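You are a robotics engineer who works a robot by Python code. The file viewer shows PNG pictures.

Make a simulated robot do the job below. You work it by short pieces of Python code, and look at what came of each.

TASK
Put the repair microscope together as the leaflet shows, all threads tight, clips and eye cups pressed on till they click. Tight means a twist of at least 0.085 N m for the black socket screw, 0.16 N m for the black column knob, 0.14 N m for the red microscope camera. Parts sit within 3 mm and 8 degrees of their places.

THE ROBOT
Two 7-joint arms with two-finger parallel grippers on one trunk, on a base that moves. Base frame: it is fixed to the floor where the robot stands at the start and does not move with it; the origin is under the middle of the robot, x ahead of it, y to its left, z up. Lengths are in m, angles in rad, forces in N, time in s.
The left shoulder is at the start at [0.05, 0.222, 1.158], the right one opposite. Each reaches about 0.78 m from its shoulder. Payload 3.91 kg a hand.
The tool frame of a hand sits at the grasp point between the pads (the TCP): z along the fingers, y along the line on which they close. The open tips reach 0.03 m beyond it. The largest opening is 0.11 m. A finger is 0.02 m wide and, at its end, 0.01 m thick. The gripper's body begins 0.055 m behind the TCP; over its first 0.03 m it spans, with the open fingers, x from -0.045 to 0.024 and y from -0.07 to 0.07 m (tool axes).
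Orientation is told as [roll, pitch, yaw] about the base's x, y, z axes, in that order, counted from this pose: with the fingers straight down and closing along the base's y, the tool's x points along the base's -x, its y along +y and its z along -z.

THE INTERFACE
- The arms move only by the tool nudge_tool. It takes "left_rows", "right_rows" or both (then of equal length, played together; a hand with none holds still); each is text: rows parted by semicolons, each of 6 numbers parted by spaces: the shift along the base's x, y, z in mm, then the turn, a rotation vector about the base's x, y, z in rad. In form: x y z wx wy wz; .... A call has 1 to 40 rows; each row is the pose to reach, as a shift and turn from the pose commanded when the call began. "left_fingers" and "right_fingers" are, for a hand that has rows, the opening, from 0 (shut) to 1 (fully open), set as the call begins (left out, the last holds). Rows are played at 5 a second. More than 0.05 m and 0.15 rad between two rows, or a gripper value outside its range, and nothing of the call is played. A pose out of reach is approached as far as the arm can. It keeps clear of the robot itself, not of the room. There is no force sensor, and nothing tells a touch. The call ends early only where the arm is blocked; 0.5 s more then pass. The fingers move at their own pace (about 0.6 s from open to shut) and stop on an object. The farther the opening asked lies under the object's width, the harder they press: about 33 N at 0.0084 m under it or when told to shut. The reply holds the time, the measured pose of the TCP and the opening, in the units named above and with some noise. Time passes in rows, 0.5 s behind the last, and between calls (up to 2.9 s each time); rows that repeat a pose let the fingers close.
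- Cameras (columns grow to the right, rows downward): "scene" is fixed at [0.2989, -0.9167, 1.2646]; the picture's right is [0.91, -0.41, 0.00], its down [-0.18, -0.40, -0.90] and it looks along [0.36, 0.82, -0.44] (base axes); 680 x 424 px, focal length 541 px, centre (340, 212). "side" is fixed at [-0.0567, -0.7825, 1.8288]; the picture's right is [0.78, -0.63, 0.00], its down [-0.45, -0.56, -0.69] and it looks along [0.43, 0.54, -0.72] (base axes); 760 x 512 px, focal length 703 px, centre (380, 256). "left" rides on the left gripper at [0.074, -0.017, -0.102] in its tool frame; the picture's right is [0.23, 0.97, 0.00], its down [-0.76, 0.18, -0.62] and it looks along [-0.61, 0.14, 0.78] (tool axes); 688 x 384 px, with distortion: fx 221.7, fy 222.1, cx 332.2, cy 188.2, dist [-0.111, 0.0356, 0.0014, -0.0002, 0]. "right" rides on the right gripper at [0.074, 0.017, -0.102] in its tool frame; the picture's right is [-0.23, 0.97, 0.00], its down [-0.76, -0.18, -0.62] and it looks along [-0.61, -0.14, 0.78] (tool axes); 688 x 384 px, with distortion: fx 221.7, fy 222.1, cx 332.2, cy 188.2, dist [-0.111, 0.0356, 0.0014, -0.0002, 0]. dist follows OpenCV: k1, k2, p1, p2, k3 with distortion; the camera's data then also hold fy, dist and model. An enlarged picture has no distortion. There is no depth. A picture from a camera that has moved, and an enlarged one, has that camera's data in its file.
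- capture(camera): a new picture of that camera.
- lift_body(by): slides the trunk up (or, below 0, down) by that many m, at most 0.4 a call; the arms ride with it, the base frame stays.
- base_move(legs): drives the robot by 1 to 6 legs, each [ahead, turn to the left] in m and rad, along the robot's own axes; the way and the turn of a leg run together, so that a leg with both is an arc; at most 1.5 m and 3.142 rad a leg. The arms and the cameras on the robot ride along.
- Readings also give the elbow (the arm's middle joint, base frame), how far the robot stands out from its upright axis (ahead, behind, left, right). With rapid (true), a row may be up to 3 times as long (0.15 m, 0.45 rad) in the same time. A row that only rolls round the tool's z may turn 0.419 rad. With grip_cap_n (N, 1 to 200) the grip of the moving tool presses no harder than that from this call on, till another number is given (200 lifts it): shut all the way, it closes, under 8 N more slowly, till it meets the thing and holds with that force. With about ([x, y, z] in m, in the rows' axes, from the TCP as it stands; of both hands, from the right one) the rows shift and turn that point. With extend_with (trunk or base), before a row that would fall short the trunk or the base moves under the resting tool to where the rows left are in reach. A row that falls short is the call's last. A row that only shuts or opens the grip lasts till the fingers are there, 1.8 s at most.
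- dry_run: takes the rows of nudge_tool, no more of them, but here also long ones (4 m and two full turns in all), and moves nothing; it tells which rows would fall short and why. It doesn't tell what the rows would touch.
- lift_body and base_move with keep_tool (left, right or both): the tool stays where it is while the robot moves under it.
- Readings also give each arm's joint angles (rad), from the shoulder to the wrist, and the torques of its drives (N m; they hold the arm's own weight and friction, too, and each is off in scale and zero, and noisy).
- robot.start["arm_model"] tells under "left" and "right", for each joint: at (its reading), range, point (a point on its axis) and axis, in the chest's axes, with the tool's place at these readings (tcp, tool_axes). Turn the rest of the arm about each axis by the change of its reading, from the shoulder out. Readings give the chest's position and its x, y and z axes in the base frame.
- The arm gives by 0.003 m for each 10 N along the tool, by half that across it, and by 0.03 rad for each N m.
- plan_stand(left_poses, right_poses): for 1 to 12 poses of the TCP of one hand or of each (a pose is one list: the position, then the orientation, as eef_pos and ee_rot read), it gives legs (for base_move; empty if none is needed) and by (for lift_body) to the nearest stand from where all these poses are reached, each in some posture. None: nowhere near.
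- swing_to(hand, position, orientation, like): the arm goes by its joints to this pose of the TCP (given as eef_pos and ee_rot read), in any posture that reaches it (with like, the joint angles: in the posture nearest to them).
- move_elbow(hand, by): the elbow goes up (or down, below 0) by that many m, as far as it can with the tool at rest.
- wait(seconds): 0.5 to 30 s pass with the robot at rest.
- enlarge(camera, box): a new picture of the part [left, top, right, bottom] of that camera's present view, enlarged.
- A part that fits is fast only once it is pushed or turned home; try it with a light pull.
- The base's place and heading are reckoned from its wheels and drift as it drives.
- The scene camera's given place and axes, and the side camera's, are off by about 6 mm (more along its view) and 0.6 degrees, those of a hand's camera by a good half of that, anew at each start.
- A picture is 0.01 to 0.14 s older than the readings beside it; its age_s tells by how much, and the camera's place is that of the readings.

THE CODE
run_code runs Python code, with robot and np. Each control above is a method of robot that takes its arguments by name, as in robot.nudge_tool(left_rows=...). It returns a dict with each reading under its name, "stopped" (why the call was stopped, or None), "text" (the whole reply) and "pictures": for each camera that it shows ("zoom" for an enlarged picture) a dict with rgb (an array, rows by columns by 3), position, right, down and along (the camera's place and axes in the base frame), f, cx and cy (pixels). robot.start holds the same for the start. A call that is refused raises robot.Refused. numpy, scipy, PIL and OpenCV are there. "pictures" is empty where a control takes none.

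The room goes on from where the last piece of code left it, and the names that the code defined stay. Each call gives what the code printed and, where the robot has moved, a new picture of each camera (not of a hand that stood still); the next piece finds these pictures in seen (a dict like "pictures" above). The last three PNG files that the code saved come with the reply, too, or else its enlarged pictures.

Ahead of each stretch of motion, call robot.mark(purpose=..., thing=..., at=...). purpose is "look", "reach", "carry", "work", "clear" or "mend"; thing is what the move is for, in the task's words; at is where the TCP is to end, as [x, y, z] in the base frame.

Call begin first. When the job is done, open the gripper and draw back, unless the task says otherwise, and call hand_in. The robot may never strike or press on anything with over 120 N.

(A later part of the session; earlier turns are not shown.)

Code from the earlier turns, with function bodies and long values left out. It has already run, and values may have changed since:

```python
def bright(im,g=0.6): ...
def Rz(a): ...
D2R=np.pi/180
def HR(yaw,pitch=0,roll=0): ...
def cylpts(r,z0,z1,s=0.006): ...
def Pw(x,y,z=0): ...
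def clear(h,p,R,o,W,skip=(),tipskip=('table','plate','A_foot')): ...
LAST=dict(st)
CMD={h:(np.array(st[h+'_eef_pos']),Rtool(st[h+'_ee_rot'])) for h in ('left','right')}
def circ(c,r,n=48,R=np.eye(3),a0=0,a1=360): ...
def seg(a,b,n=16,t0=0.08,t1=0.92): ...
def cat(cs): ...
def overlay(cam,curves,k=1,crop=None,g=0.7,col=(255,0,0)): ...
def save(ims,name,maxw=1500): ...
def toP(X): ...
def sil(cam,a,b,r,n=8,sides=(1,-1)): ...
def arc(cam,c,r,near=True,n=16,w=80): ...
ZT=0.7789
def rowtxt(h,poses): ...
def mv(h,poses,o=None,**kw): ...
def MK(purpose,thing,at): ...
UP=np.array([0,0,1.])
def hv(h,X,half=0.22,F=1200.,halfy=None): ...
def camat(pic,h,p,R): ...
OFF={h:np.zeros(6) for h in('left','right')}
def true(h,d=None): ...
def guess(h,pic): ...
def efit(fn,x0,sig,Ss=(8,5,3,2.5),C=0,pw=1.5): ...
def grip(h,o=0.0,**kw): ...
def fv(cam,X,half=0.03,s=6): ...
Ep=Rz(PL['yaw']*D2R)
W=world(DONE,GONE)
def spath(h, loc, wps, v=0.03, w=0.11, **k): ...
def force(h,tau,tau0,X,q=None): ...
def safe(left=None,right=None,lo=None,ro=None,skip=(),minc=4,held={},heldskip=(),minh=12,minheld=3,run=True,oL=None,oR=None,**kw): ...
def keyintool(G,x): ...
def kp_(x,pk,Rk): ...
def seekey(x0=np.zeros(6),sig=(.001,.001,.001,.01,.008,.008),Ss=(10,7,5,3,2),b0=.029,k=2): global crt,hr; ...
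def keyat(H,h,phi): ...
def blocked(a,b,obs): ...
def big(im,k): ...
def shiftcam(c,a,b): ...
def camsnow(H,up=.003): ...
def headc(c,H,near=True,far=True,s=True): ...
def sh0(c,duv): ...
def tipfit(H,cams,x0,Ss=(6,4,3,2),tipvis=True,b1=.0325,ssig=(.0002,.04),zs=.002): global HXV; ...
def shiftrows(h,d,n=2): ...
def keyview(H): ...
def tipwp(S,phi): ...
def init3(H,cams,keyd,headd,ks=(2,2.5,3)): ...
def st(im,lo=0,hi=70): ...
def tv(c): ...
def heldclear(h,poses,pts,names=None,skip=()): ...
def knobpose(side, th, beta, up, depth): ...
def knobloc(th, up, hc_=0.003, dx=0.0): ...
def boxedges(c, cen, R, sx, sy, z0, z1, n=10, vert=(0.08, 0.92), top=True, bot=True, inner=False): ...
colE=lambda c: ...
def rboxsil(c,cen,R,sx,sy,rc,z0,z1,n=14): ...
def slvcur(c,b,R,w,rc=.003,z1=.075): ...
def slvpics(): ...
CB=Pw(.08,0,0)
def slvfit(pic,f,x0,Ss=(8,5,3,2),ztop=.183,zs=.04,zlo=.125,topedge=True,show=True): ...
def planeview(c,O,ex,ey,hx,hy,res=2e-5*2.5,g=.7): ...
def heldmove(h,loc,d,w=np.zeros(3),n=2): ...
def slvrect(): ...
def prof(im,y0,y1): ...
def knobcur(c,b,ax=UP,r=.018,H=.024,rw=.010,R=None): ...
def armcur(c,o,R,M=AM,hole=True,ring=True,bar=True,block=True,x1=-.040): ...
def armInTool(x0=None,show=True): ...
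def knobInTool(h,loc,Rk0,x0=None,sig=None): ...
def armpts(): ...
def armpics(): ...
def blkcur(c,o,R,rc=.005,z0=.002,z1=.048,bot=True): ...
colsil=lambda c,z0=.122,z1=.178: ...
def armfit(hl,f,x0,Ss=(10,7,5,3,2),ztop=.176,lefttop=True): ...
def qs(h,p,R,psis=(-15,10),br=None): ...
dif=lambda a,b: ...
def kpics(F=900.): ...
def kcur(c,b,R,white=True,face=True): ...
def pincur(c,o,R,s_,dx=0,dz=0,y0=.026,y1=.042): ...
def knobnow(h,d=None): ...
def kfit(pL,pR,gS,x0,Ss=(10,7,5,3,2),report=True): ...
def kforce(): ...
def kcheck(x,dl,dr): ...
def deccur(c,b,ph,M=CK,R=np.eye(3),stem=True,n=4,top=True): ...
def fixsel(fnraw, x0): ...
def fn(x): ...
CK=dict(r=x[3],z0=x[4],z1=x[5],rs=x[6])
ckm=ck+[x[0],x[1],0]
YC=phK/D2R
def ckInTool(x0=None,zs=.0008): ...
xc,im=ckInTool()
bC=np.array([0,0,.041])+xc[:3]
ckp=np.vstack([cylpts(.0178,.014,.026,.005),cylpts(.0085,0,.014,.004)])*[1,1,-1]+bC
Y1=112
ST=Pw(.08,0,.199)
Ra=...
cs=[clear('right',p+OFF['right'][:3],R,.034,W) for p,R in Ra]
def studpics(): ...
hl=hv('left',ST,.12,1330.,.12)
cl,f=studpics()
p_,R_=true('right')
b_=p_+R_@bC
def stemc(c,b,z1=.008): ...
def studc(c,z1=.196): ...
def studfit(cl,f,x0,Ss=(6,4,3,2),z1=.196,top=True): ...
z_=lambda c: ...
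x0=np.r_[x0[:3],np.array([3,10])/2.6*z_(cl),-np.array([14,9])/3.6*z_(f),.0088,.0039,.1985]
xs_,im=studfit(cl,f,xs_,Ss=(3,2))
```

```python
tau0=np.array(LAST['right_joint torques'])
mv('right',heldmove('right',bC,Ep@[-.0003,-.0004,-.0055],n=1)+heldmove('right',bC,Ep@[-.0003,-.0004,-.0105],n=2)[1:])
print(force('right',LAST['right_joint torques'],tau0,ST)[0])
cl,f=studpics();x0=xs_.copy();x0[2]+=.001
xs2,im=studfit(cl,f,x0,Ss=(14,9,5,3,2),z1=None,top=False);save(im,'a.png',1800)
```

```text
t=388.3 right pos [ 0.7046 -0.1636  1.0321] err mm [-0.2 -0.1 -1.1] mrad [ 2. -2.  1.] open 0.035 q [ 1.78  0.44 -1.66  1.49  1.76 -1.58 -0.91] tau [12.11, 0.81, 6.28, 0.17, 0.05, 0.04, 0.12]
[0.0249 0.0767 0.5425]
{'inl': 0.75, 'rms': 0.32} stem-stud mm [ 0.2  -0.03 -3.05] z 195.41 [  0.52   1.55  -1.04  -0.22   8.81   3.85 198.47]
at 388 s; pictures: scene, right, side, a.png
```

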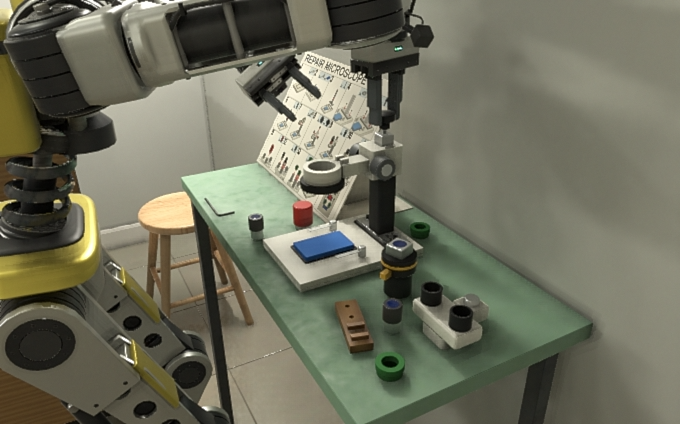

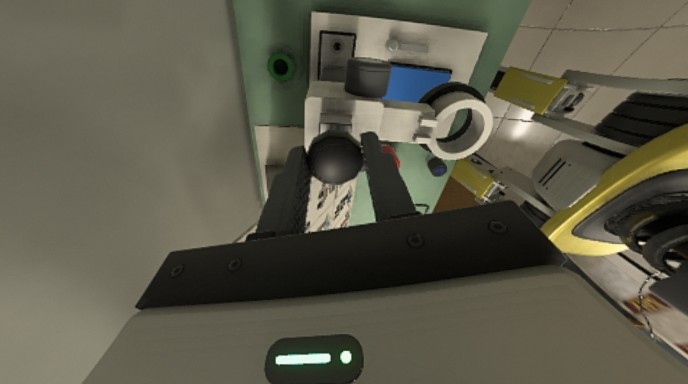

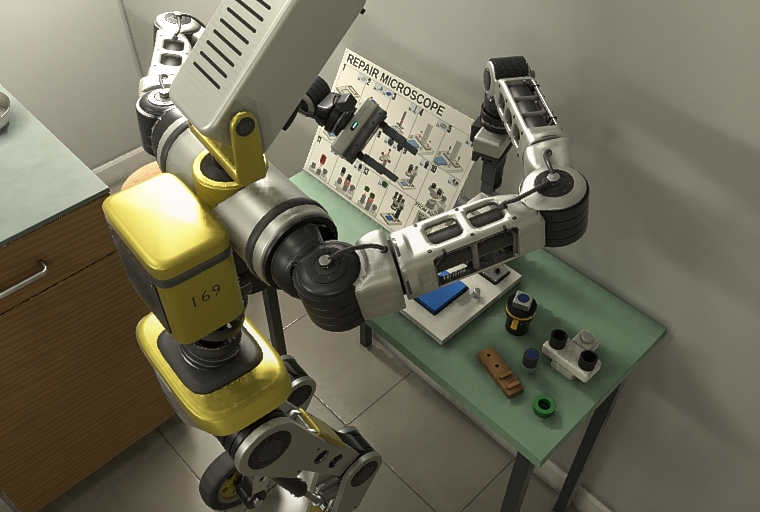

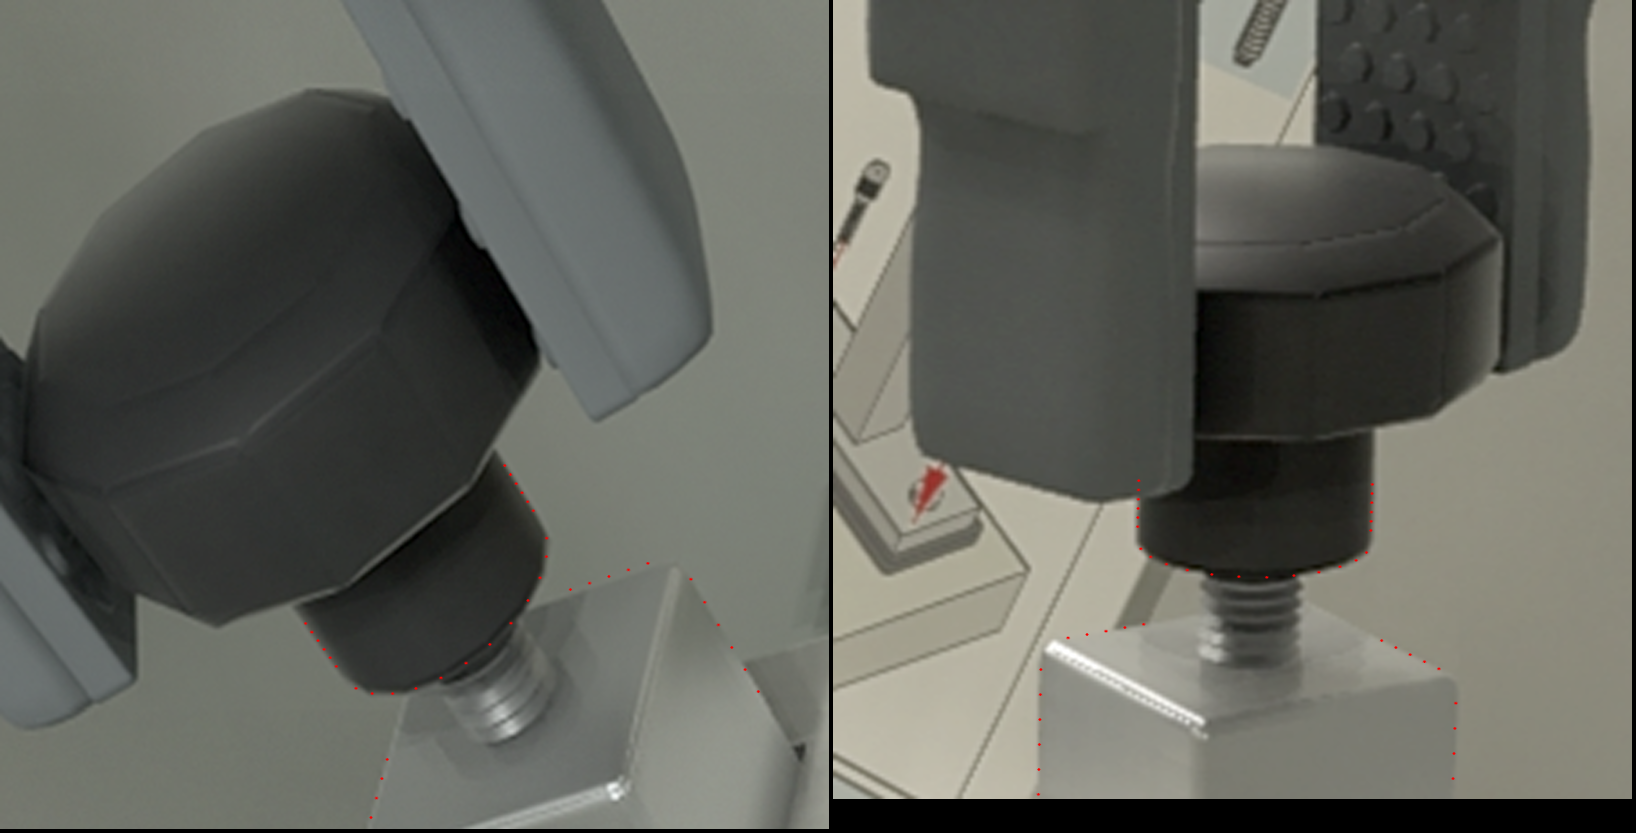

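```python
mv('right',shiftrows('right',-UP*.004,1))
print(force('right',LAST['right_joint torques'],tau0,ST)[0])
cl,f=studpics();x0=xs2.copy();x0[2]+=.001
xs3,im=studfit(cl,f,x0,Ss=(14,9,5,3,2),z1=None,top=False);save(im,'a.png',1800)
```

```text
t=388.9 right pos [ 0.7053 -0.1629  1.0296] err mm [0.5 0.6 0.4] mrad [3. 1. 1.] open 0.035 q [ 1.78  0.44 -1.66  1.49  1.76 -1.58 -0.91] tau [11.55, 0.49, 6.27, 0.21, -0.1, 0.22, 0.14]
[-0.834  -0.4964  1.6887]
{'inl': 0.74, 'rms': 0.33} stem-stud mm [ 0.2  -0.05 -6.64] z 191.82 [  0.23   1.38  -0.92  -0.46   8.8    3.85 198.47]
at 389 s; pictures: scene, right, side, a.png
```

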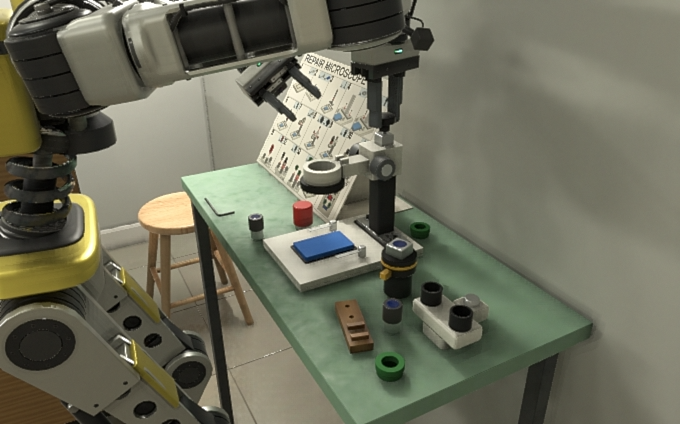

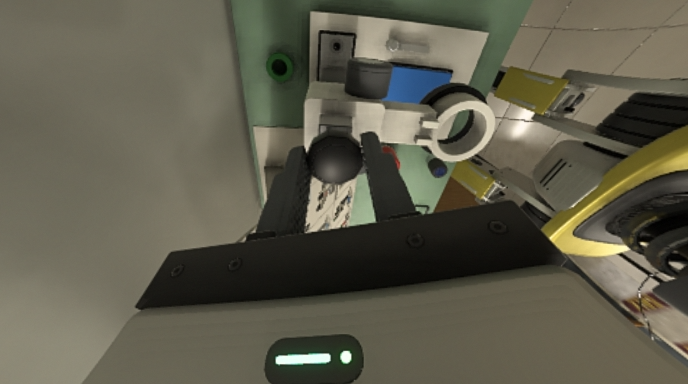

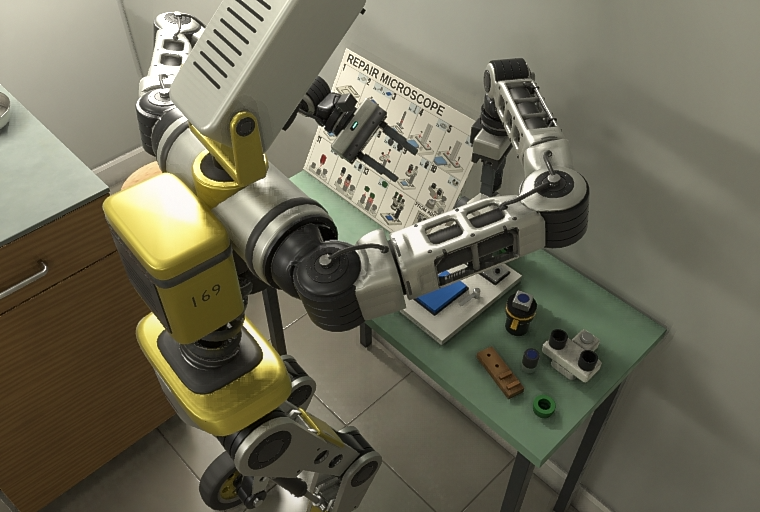

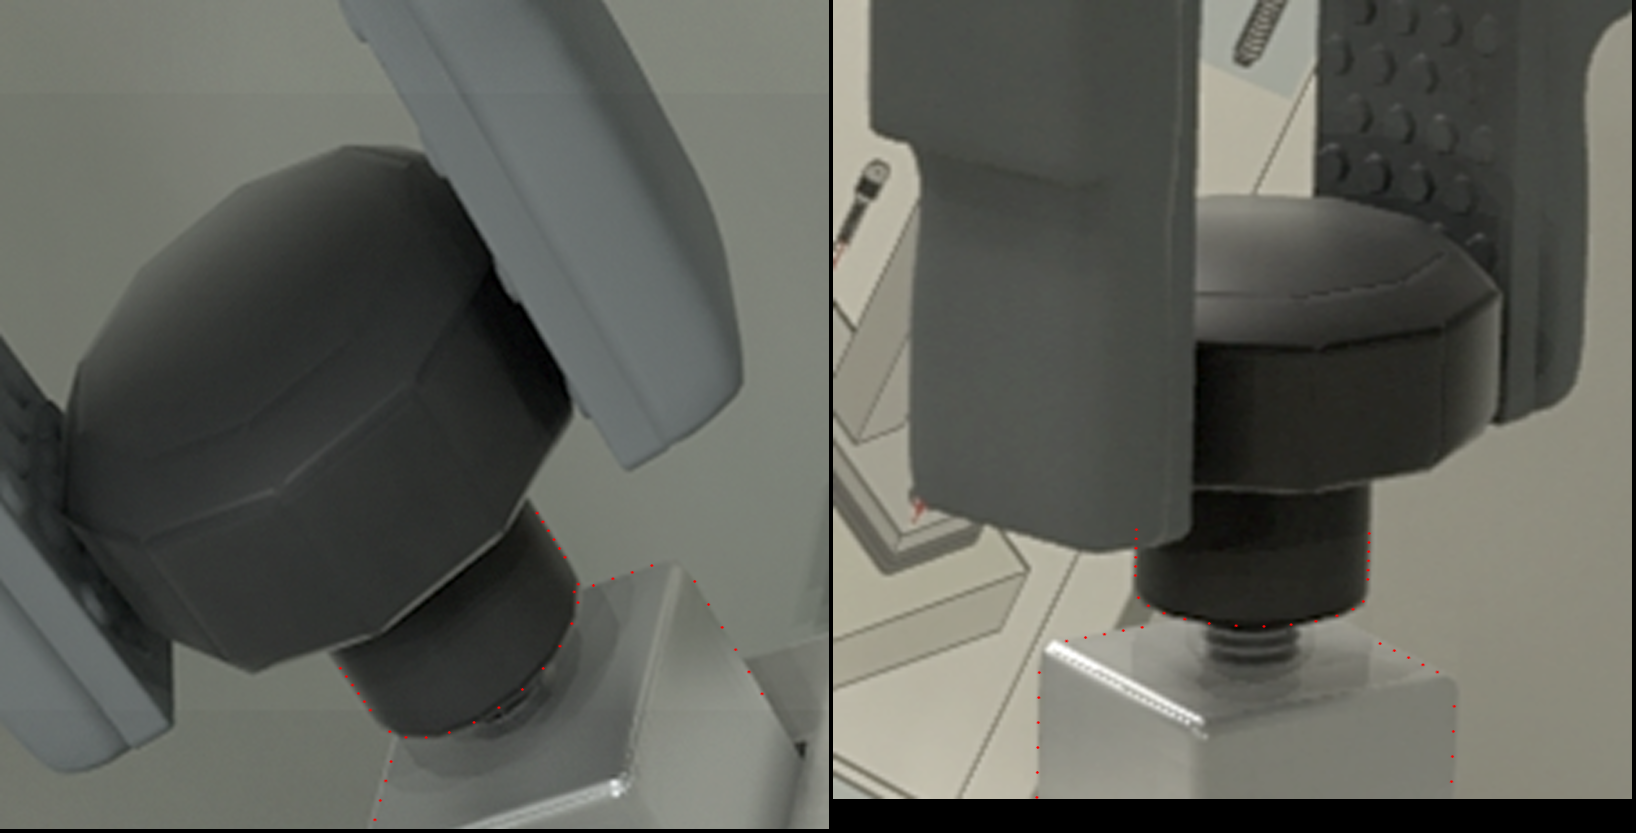

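```python
def knobz(f=None,zg=.191):
    # height of the stem's lower edge, from the scene camera
    f=f or fv('scene',ST,.03);f2=shiftcam(f,-.00104,-.00022);a=np.arctan2(*(f['position']-CB)[[1,0]])/D2R
    x,i=efit(lambda x:[(f2,circ(Pw(.08,0,x[0])+f['right']*x[1],.0088,16,a0=a-75,a1=a+75))],[zg,0],[.002,.0003],(8,5,3,2));return round(x[0]*1000,2),i['inl']
print(knobz(f))
mv('right',shiftrows('right',-UP*.0025,1))
print(force('right',LAST['right_joint torques'],tau0,ST)[0]);f=fv('scene',ST,.03);print(knobz(f,.1905));save([big(bright(f['rgb']),3)],'a.png')
```

```text
(np.float64(191.54), 0.88)
t=389.4 right pos [ 0.7053 -0.163   1.0296] err mm [0.5 0.5 2.9] mrad [ 2. -2.  1.] open 0.035 q [ 1.78  0.44 -1.66  1.49  1.75 -1.58 -0.91] tau [9.28, -0.24, 4.91, 0.15, 0.08, 0.09, 0.07]
[-0.0788 -0.5283  6.2561]
(np.float64(191.52), 0.88)
at 389 s; pictures: scene, side, a.png
```

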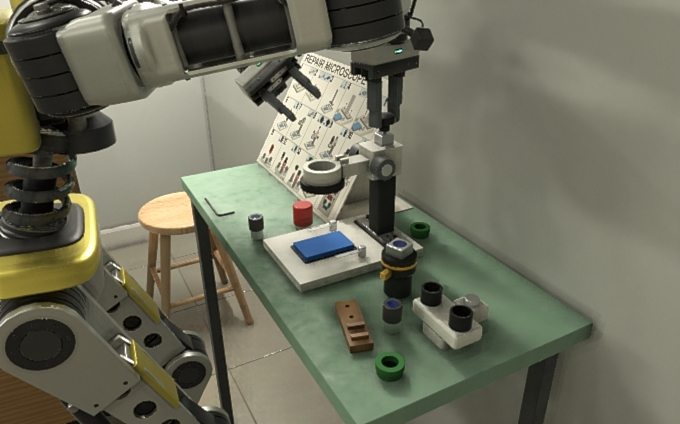

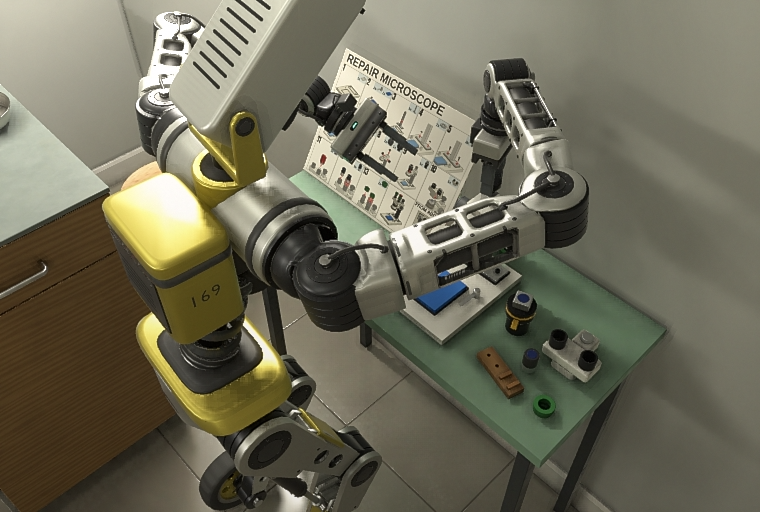

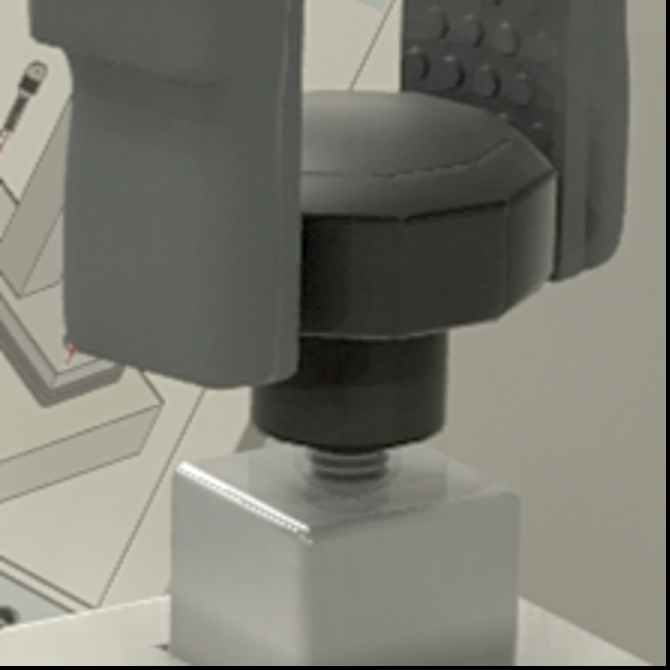

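```python
def roll(h,deg,w=.40,ease=1.2,start=None):
    p,R=start or CMD[h];a=deg*D2R;n=max(1,int(np.ceil(abs(a)/w+ease-.2)));k=np.arange(n)+.5
    sp=np.minimum(1,np.minimum(k,n-k)/max(ease,1e-6));s=np.cumsum(sp)/sp.sum()
    while np.abs(np.diff(np.r_[0,s])*a).max()>.415: n+=1;k=np.arange(n)+.5;sp=np.minimum(1,np.minimum(k,n-k)/ease);s=np.cumsum(sp)/sp.sum()
    return [(p.copy(),R@Rz(a*u)) for u in s]
p,R=true('right');print(min(clear('right',p-UP*.006,R@Rz(a*D2R),.048,W,('A_stud',)) for a in range(0,360,10)))
ps=roll('right',216);print(len(ps))
MK('work','black column knob, screw on',p)
ok=safe(right=ps,skip=('A_stud',),minh=30)
f=fv('scene',ST,.03);print(knobz(f,.1908));save([big(bright(f['rgb']),3)],'a.png')
```

```text
(np.float64(9.4), 'tip', 'A_column')
11
right 11 rows; clear 12.0 ('tip', 'A_column') row 3.0; 
hands 102 row 3; every row is in reach
t=392.0 right pos [ 0.7055 -0.1639  1.0288] err mm [ 0.7 -0.4  2.1] mrad [-5.  4.  2.] open 0.035 q [ 1.98  0.39 -1.96  1.48  1.97 -1.4   2.8 ] tau [10.81, -0.21, 5.6, 0.07, 0.6, 0.68, 0.13]
(np.float64(190.75), 0.88)
at 392 s; pictures: scene, right, side, a.png
```

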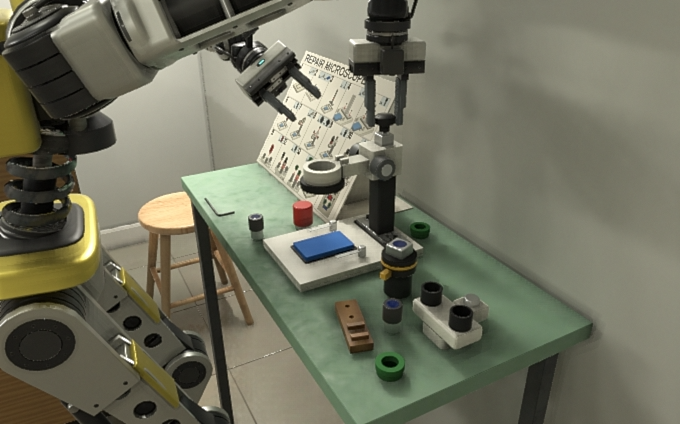

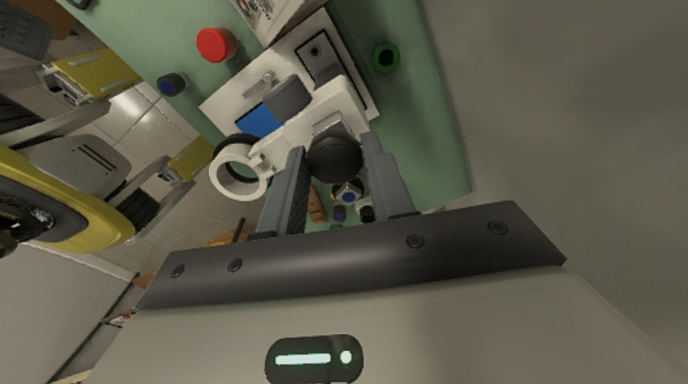

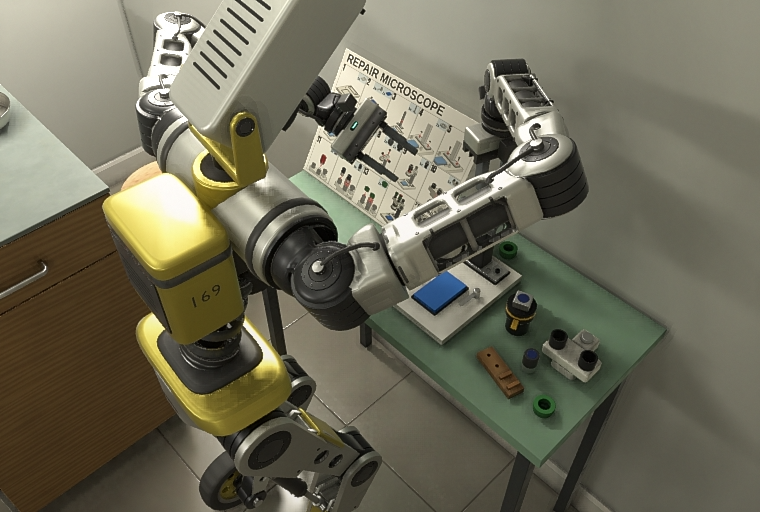

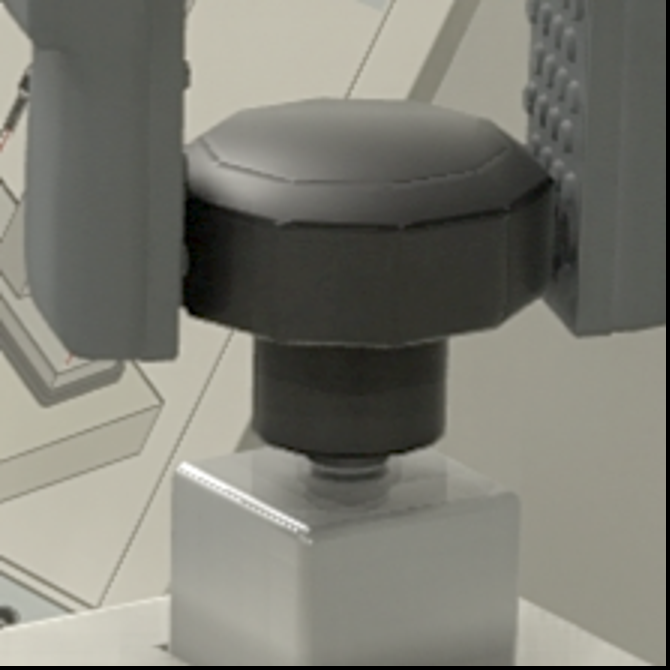

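```python
def stroke(h,back,fwd,o,**kw):
    r=mv(h,[CMD[h]]+roll(h,-back),o,quiet=True);q0=LAST[h+'_joint angles'][6];t0=LAST[h+'_joint torques'][6];o1=LAST[h+'_opening']
    if r['stopped']: return False
    r=mv(h,[CMD[h]]+roll(h,fwd),0.,quiet=True,**kw)
    print('t',LAST['time_s'],'q7',q0,'->',LAST[h+'_joint angles'][6],'tau7',t0,LAST[h+'_joint torques'][6],'open',o1,LAST[h+'_opening'],'err',np.round((np.array(LAST[h+'_eef_pos'])-CMD[h][0])*1000,1))
    return not r['stopped']
print(robot.dry_run(right_rows=rowtxt('right',roll('right',-324)))['text'])
ok=stroke('right',324,324,.045)
f=fv('scene',ST,.03);print(knobz(f,.1897));save([big(bright(f['rgb']),3)],'a.png')
```

```text
every row is in reach
t 400.1 q7 -2.784 -> 2.812 tau7 0.12 0.14 open 0.0447 0.0347 err [ 0.7 -0.2 -1.1]
(np.float64(189.67), 1.0)
at 400 s; pictures: scene, right, side, a.png
```

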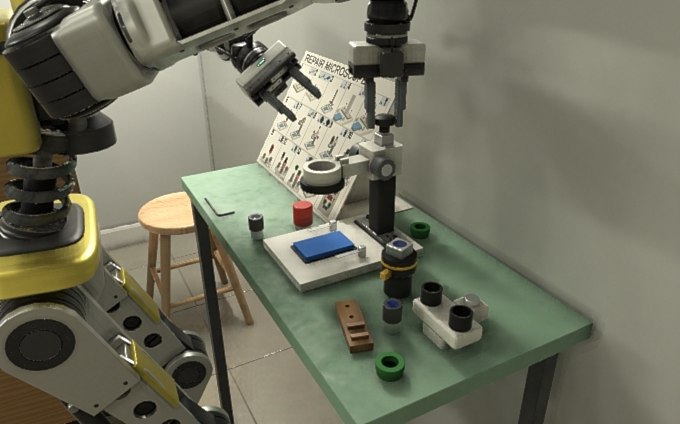

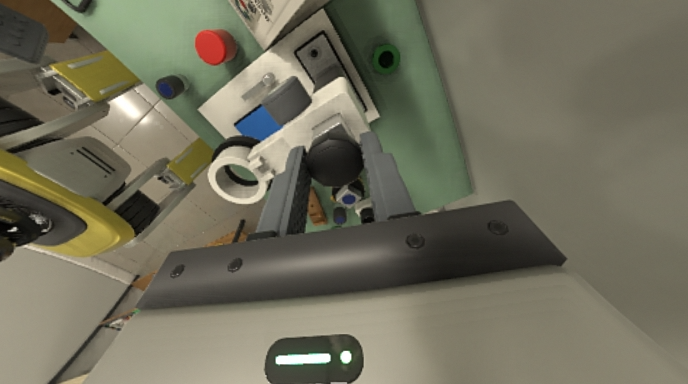

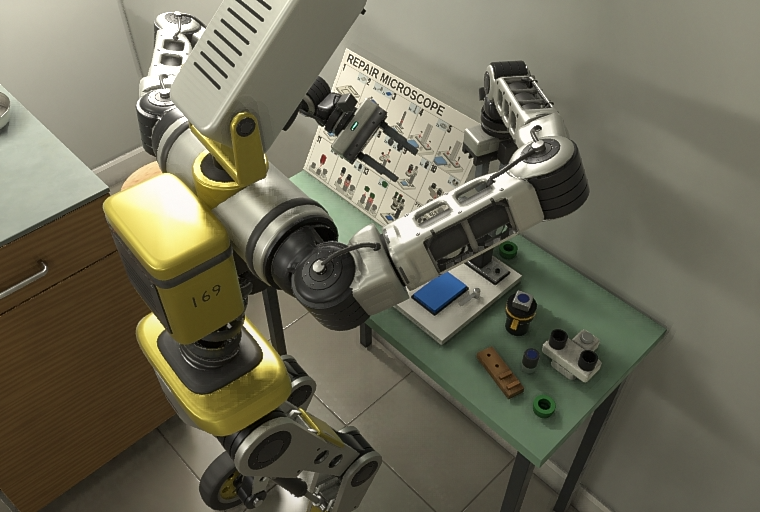

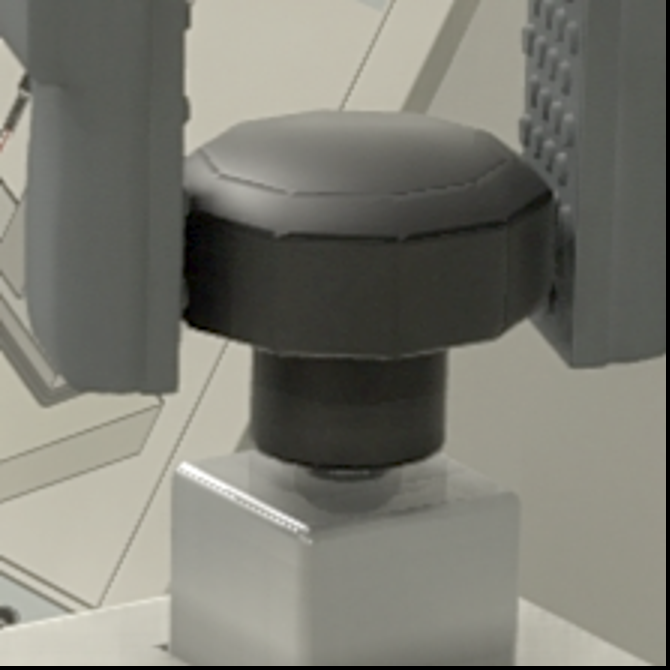

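```python
for zg in (.1886,.1875):
    ok=stroke('right',324,324,.045);f=fv('scene',ST,.03);print(knobz(f,zg))
    if not ok: break
cl,_=studpics();save([big(bright(f['rgb']),3),big(bright(cl['rgb']),2.2)],'a.png')
```

```text
t 408.2 q7 -2.782 -> 2.815 tau7 0.03 0.15 open 0.0452 0.0348 err [ 0.2 -0.7 -1.3]
(np.float64(188.55), 1.0)
t 416.2 q7 -2.782 -> 2.817 tau7 0.06 0.16 open 0.0448 0.0345 err [ 0.2 -0.  -1.5]
(np.float64(187.39), 1.0)
at 416 s; pictures: scene, side, a.png
```

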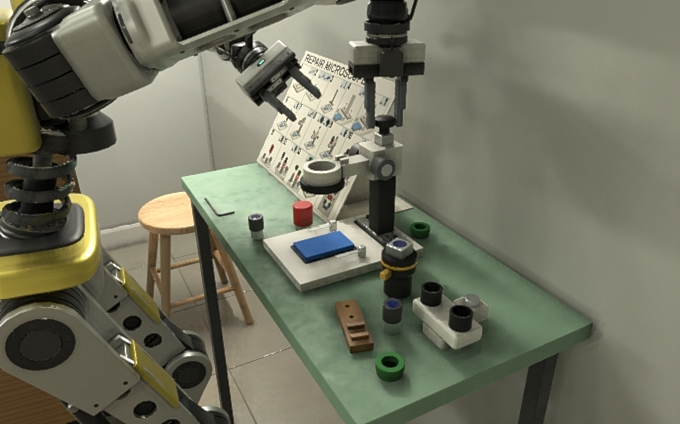

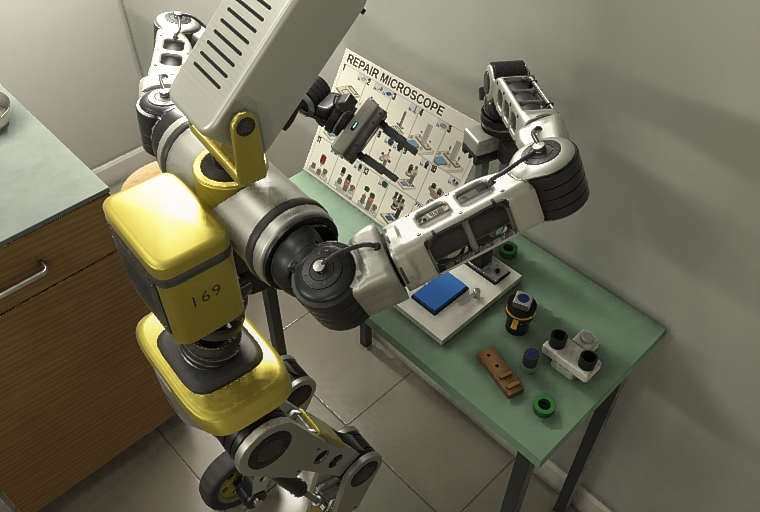

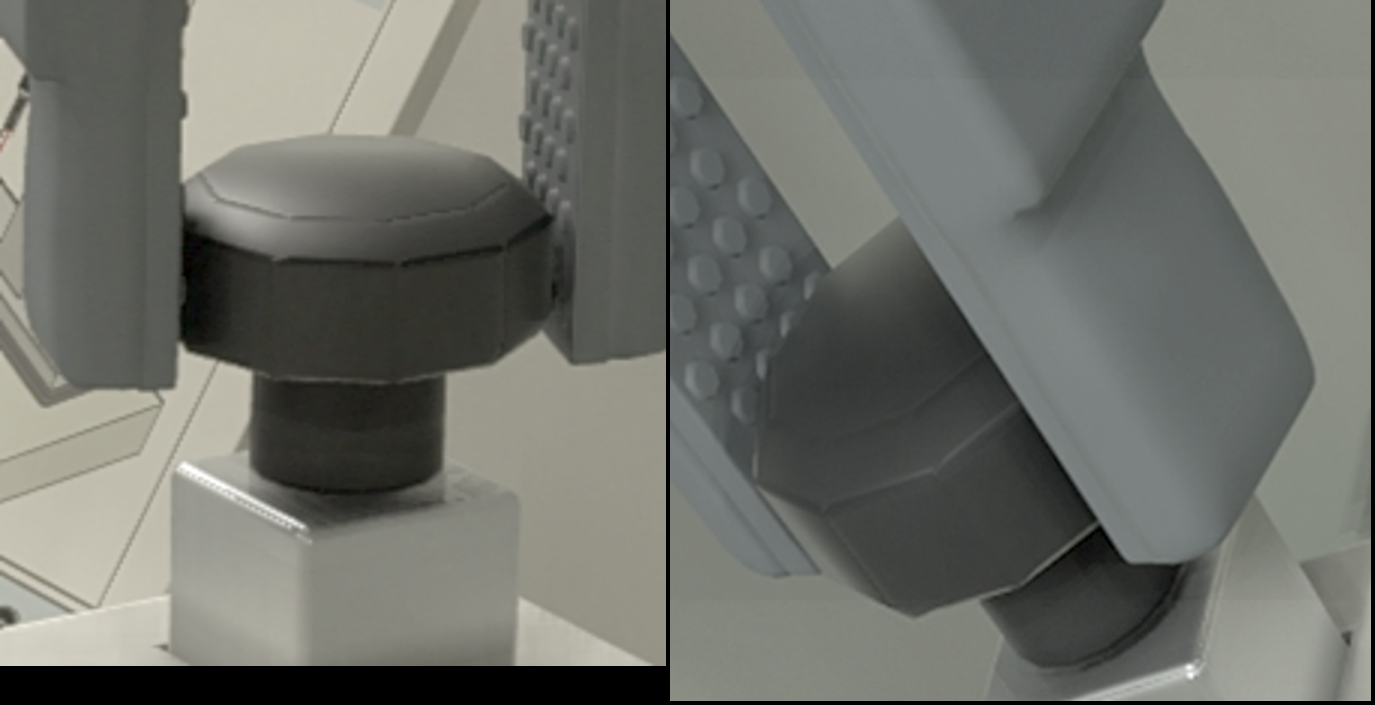

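```python
import inspect
MK('work','black column knob',true('right')[0])
ok=stroke('right',324,235,.045)
print(ok,knobz(f=fv('scene',ST,.03),zg=.1866))
```

```text
t 423.6 q7 -2.782 -> 1.29 tau7 0.12 0.3 open 0.0448 0.0347 err [-0.1  0.6 -0.6]
True (np.float64(186.6), 1.0)
at 424 s; pictures: scene, right, side, 1715_zoom.png
```

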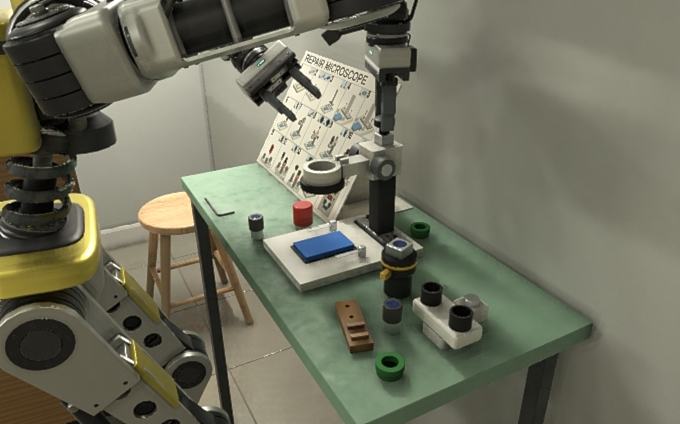

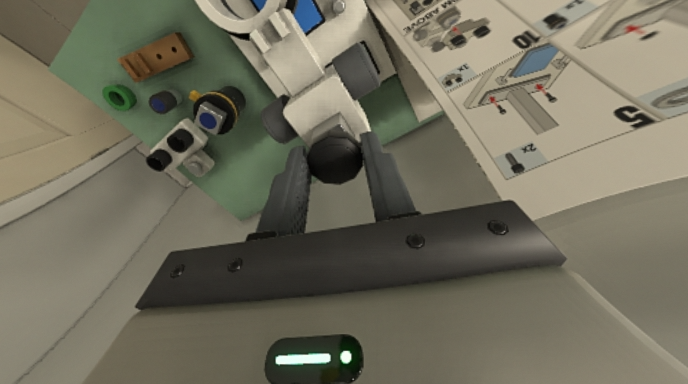

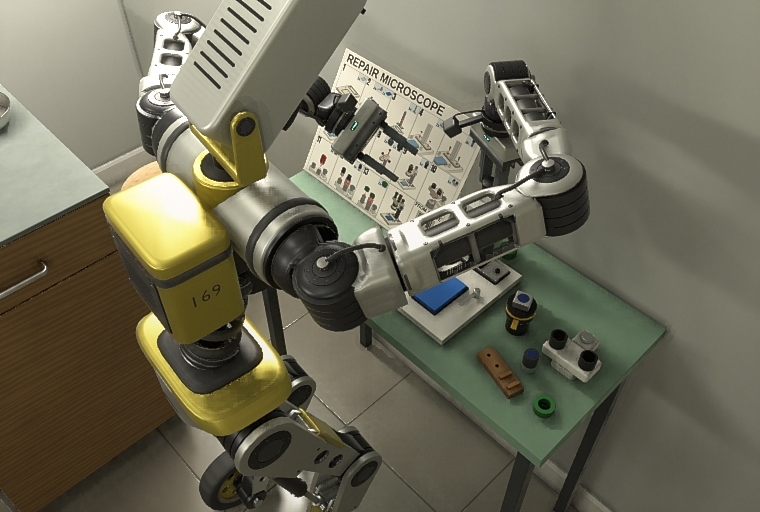

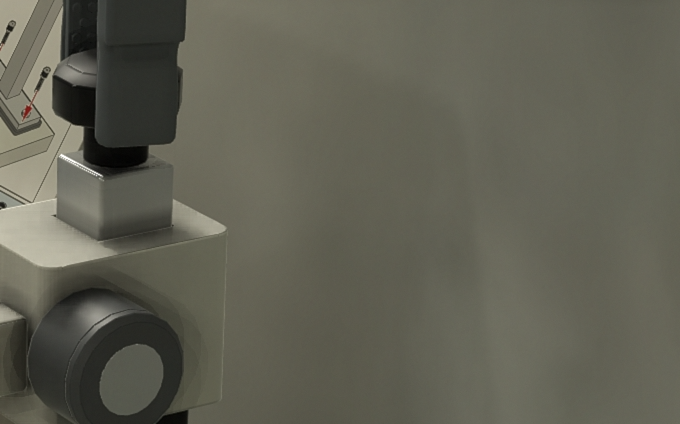

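```python
r=mv('right',roll('right',6),quiet=True)
print(LAST['right_joint angles'][6],LAST['right_joint torques'][6],LAST['right_opening'])
```

```text
1.391 0.32 0.0347
at 424 s; pictures: scene, right, side
```

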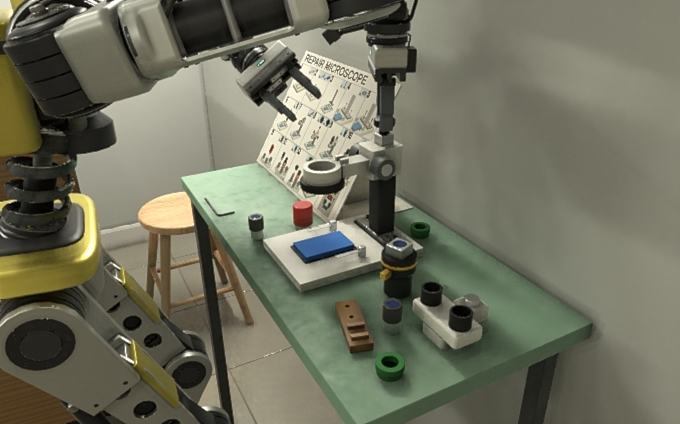

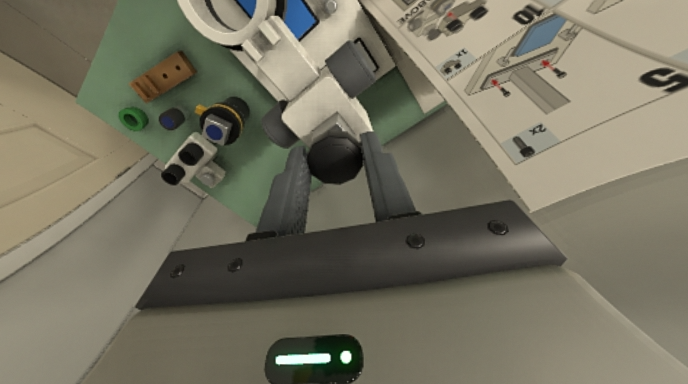

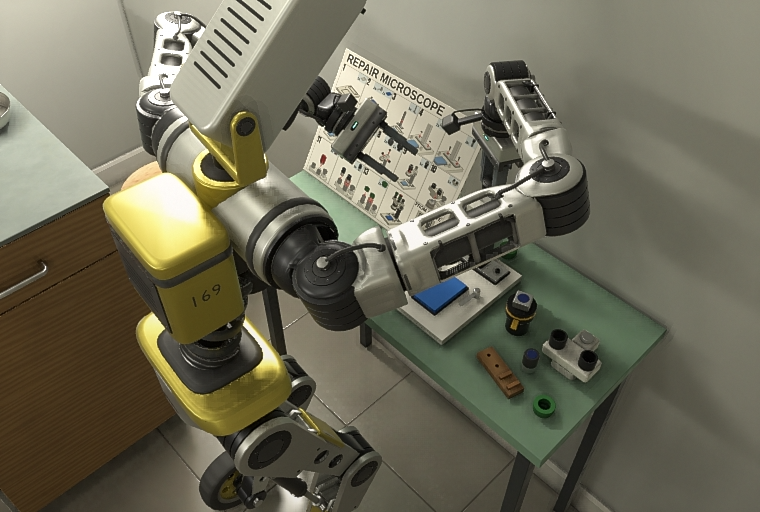

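```python
r=mv('right',roll('right',10),quiet=True)
print(LAST['right_joint angles'][6],LAST['right_joint torques'][6],LAST['right_opening'])
im=hv('right',true('right')[0]+np.array([0,0,-.01]),.05)
```

```text
1.567 0.41 0.0347
at 425 s; pictures: scene, right, side, 1720_zoom.png
```

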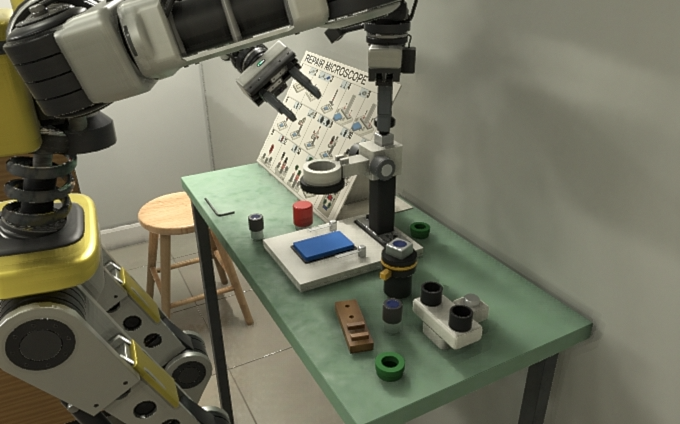

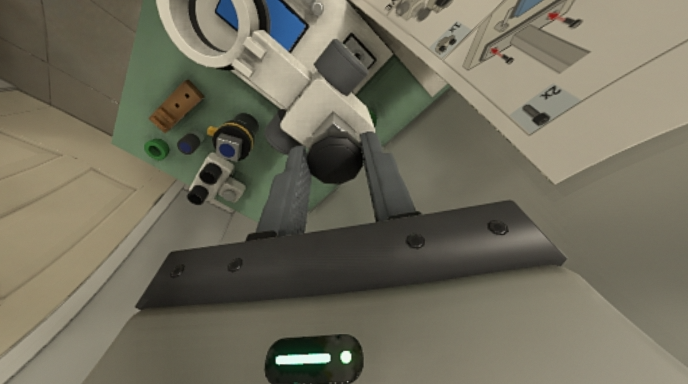

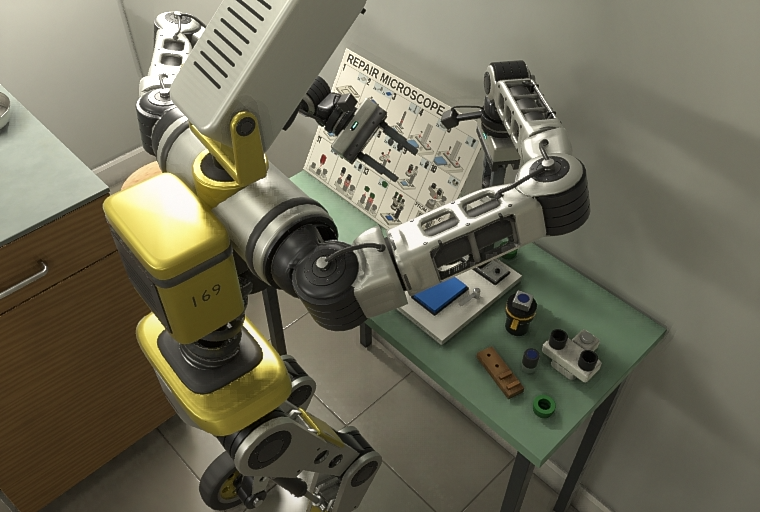

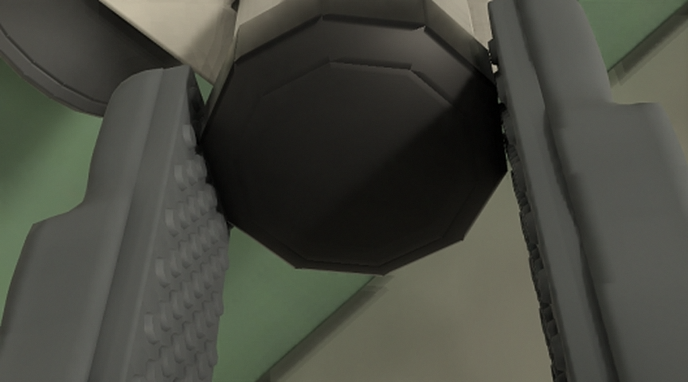

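```python
Z=np.array([.6562,-.3153,.825])
zs=fv('scene',Z,.06);zd=fv('side',Z,.06);zr=hv('right',Z,.06)
save([bright(zs['rgb']) if False else zs['rgb'],zd['rgb'],zr['rgb']],'a.png',2000)
```

```text
at 425 s; pictures: a.png
```

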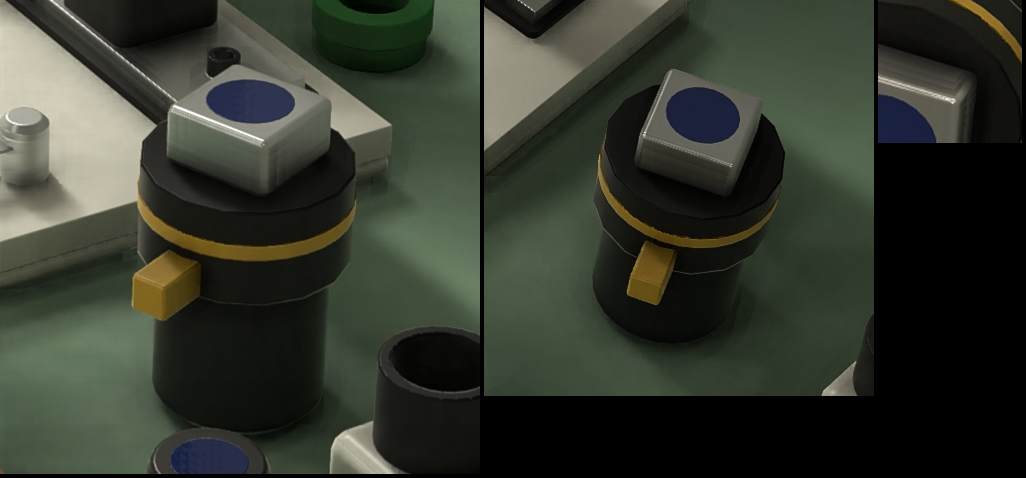

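```python
zr=hv('right',Z,.22,1600.)
print(zr['rgb'].shape)
zrc=camat(zr,'right',*true('right'))
def zoomcur(c,o,R,M,lug=True,low=True,top=True,bot=False):
    P=lambda x,y,z:o+R@[x,y,z];cs=[]
    if top: cs+=[circ(P(0,0,M['z3']),M['rl'],24,R)]+boxedges(c,o,R,M['s'],M['s'],M['z2'],M['z3']-.0005,8,vert=None,bot=True)
    if low: cs+=[sil(c,P(0,0,.003),P(0,0,M['z1']-.008),M['r1'],10)]
    if bot: cs+=[arc(c,P(0,0,0),M['r1'],True,16,70)]
    if lug:
        cs+=boxedges(c,P((M['xl']+.026)/2,0,0),R,M['xl']-.026,M['wl'],M['zl0'],M['zl1'],5,vert=None,inner=False)
    return cs
ZM=dict(z1=.046,z2=.072,z3=.086,rl=.011,s=.030,r1=.0218,xl=.042,wl=.010,zl0=.046,zl1=.056)
o=np.array([.6562,-.3153,ZT])
ims=[overlay(c,zoomcur(c,o,Rz(205*D2R),ZM,bot=True),2,30) for c in (zs,zd,zrc)]
save(ims,'a.png',2200)
```

```text
(704, 703, 3)
at 425 s; pictures: a.png
```

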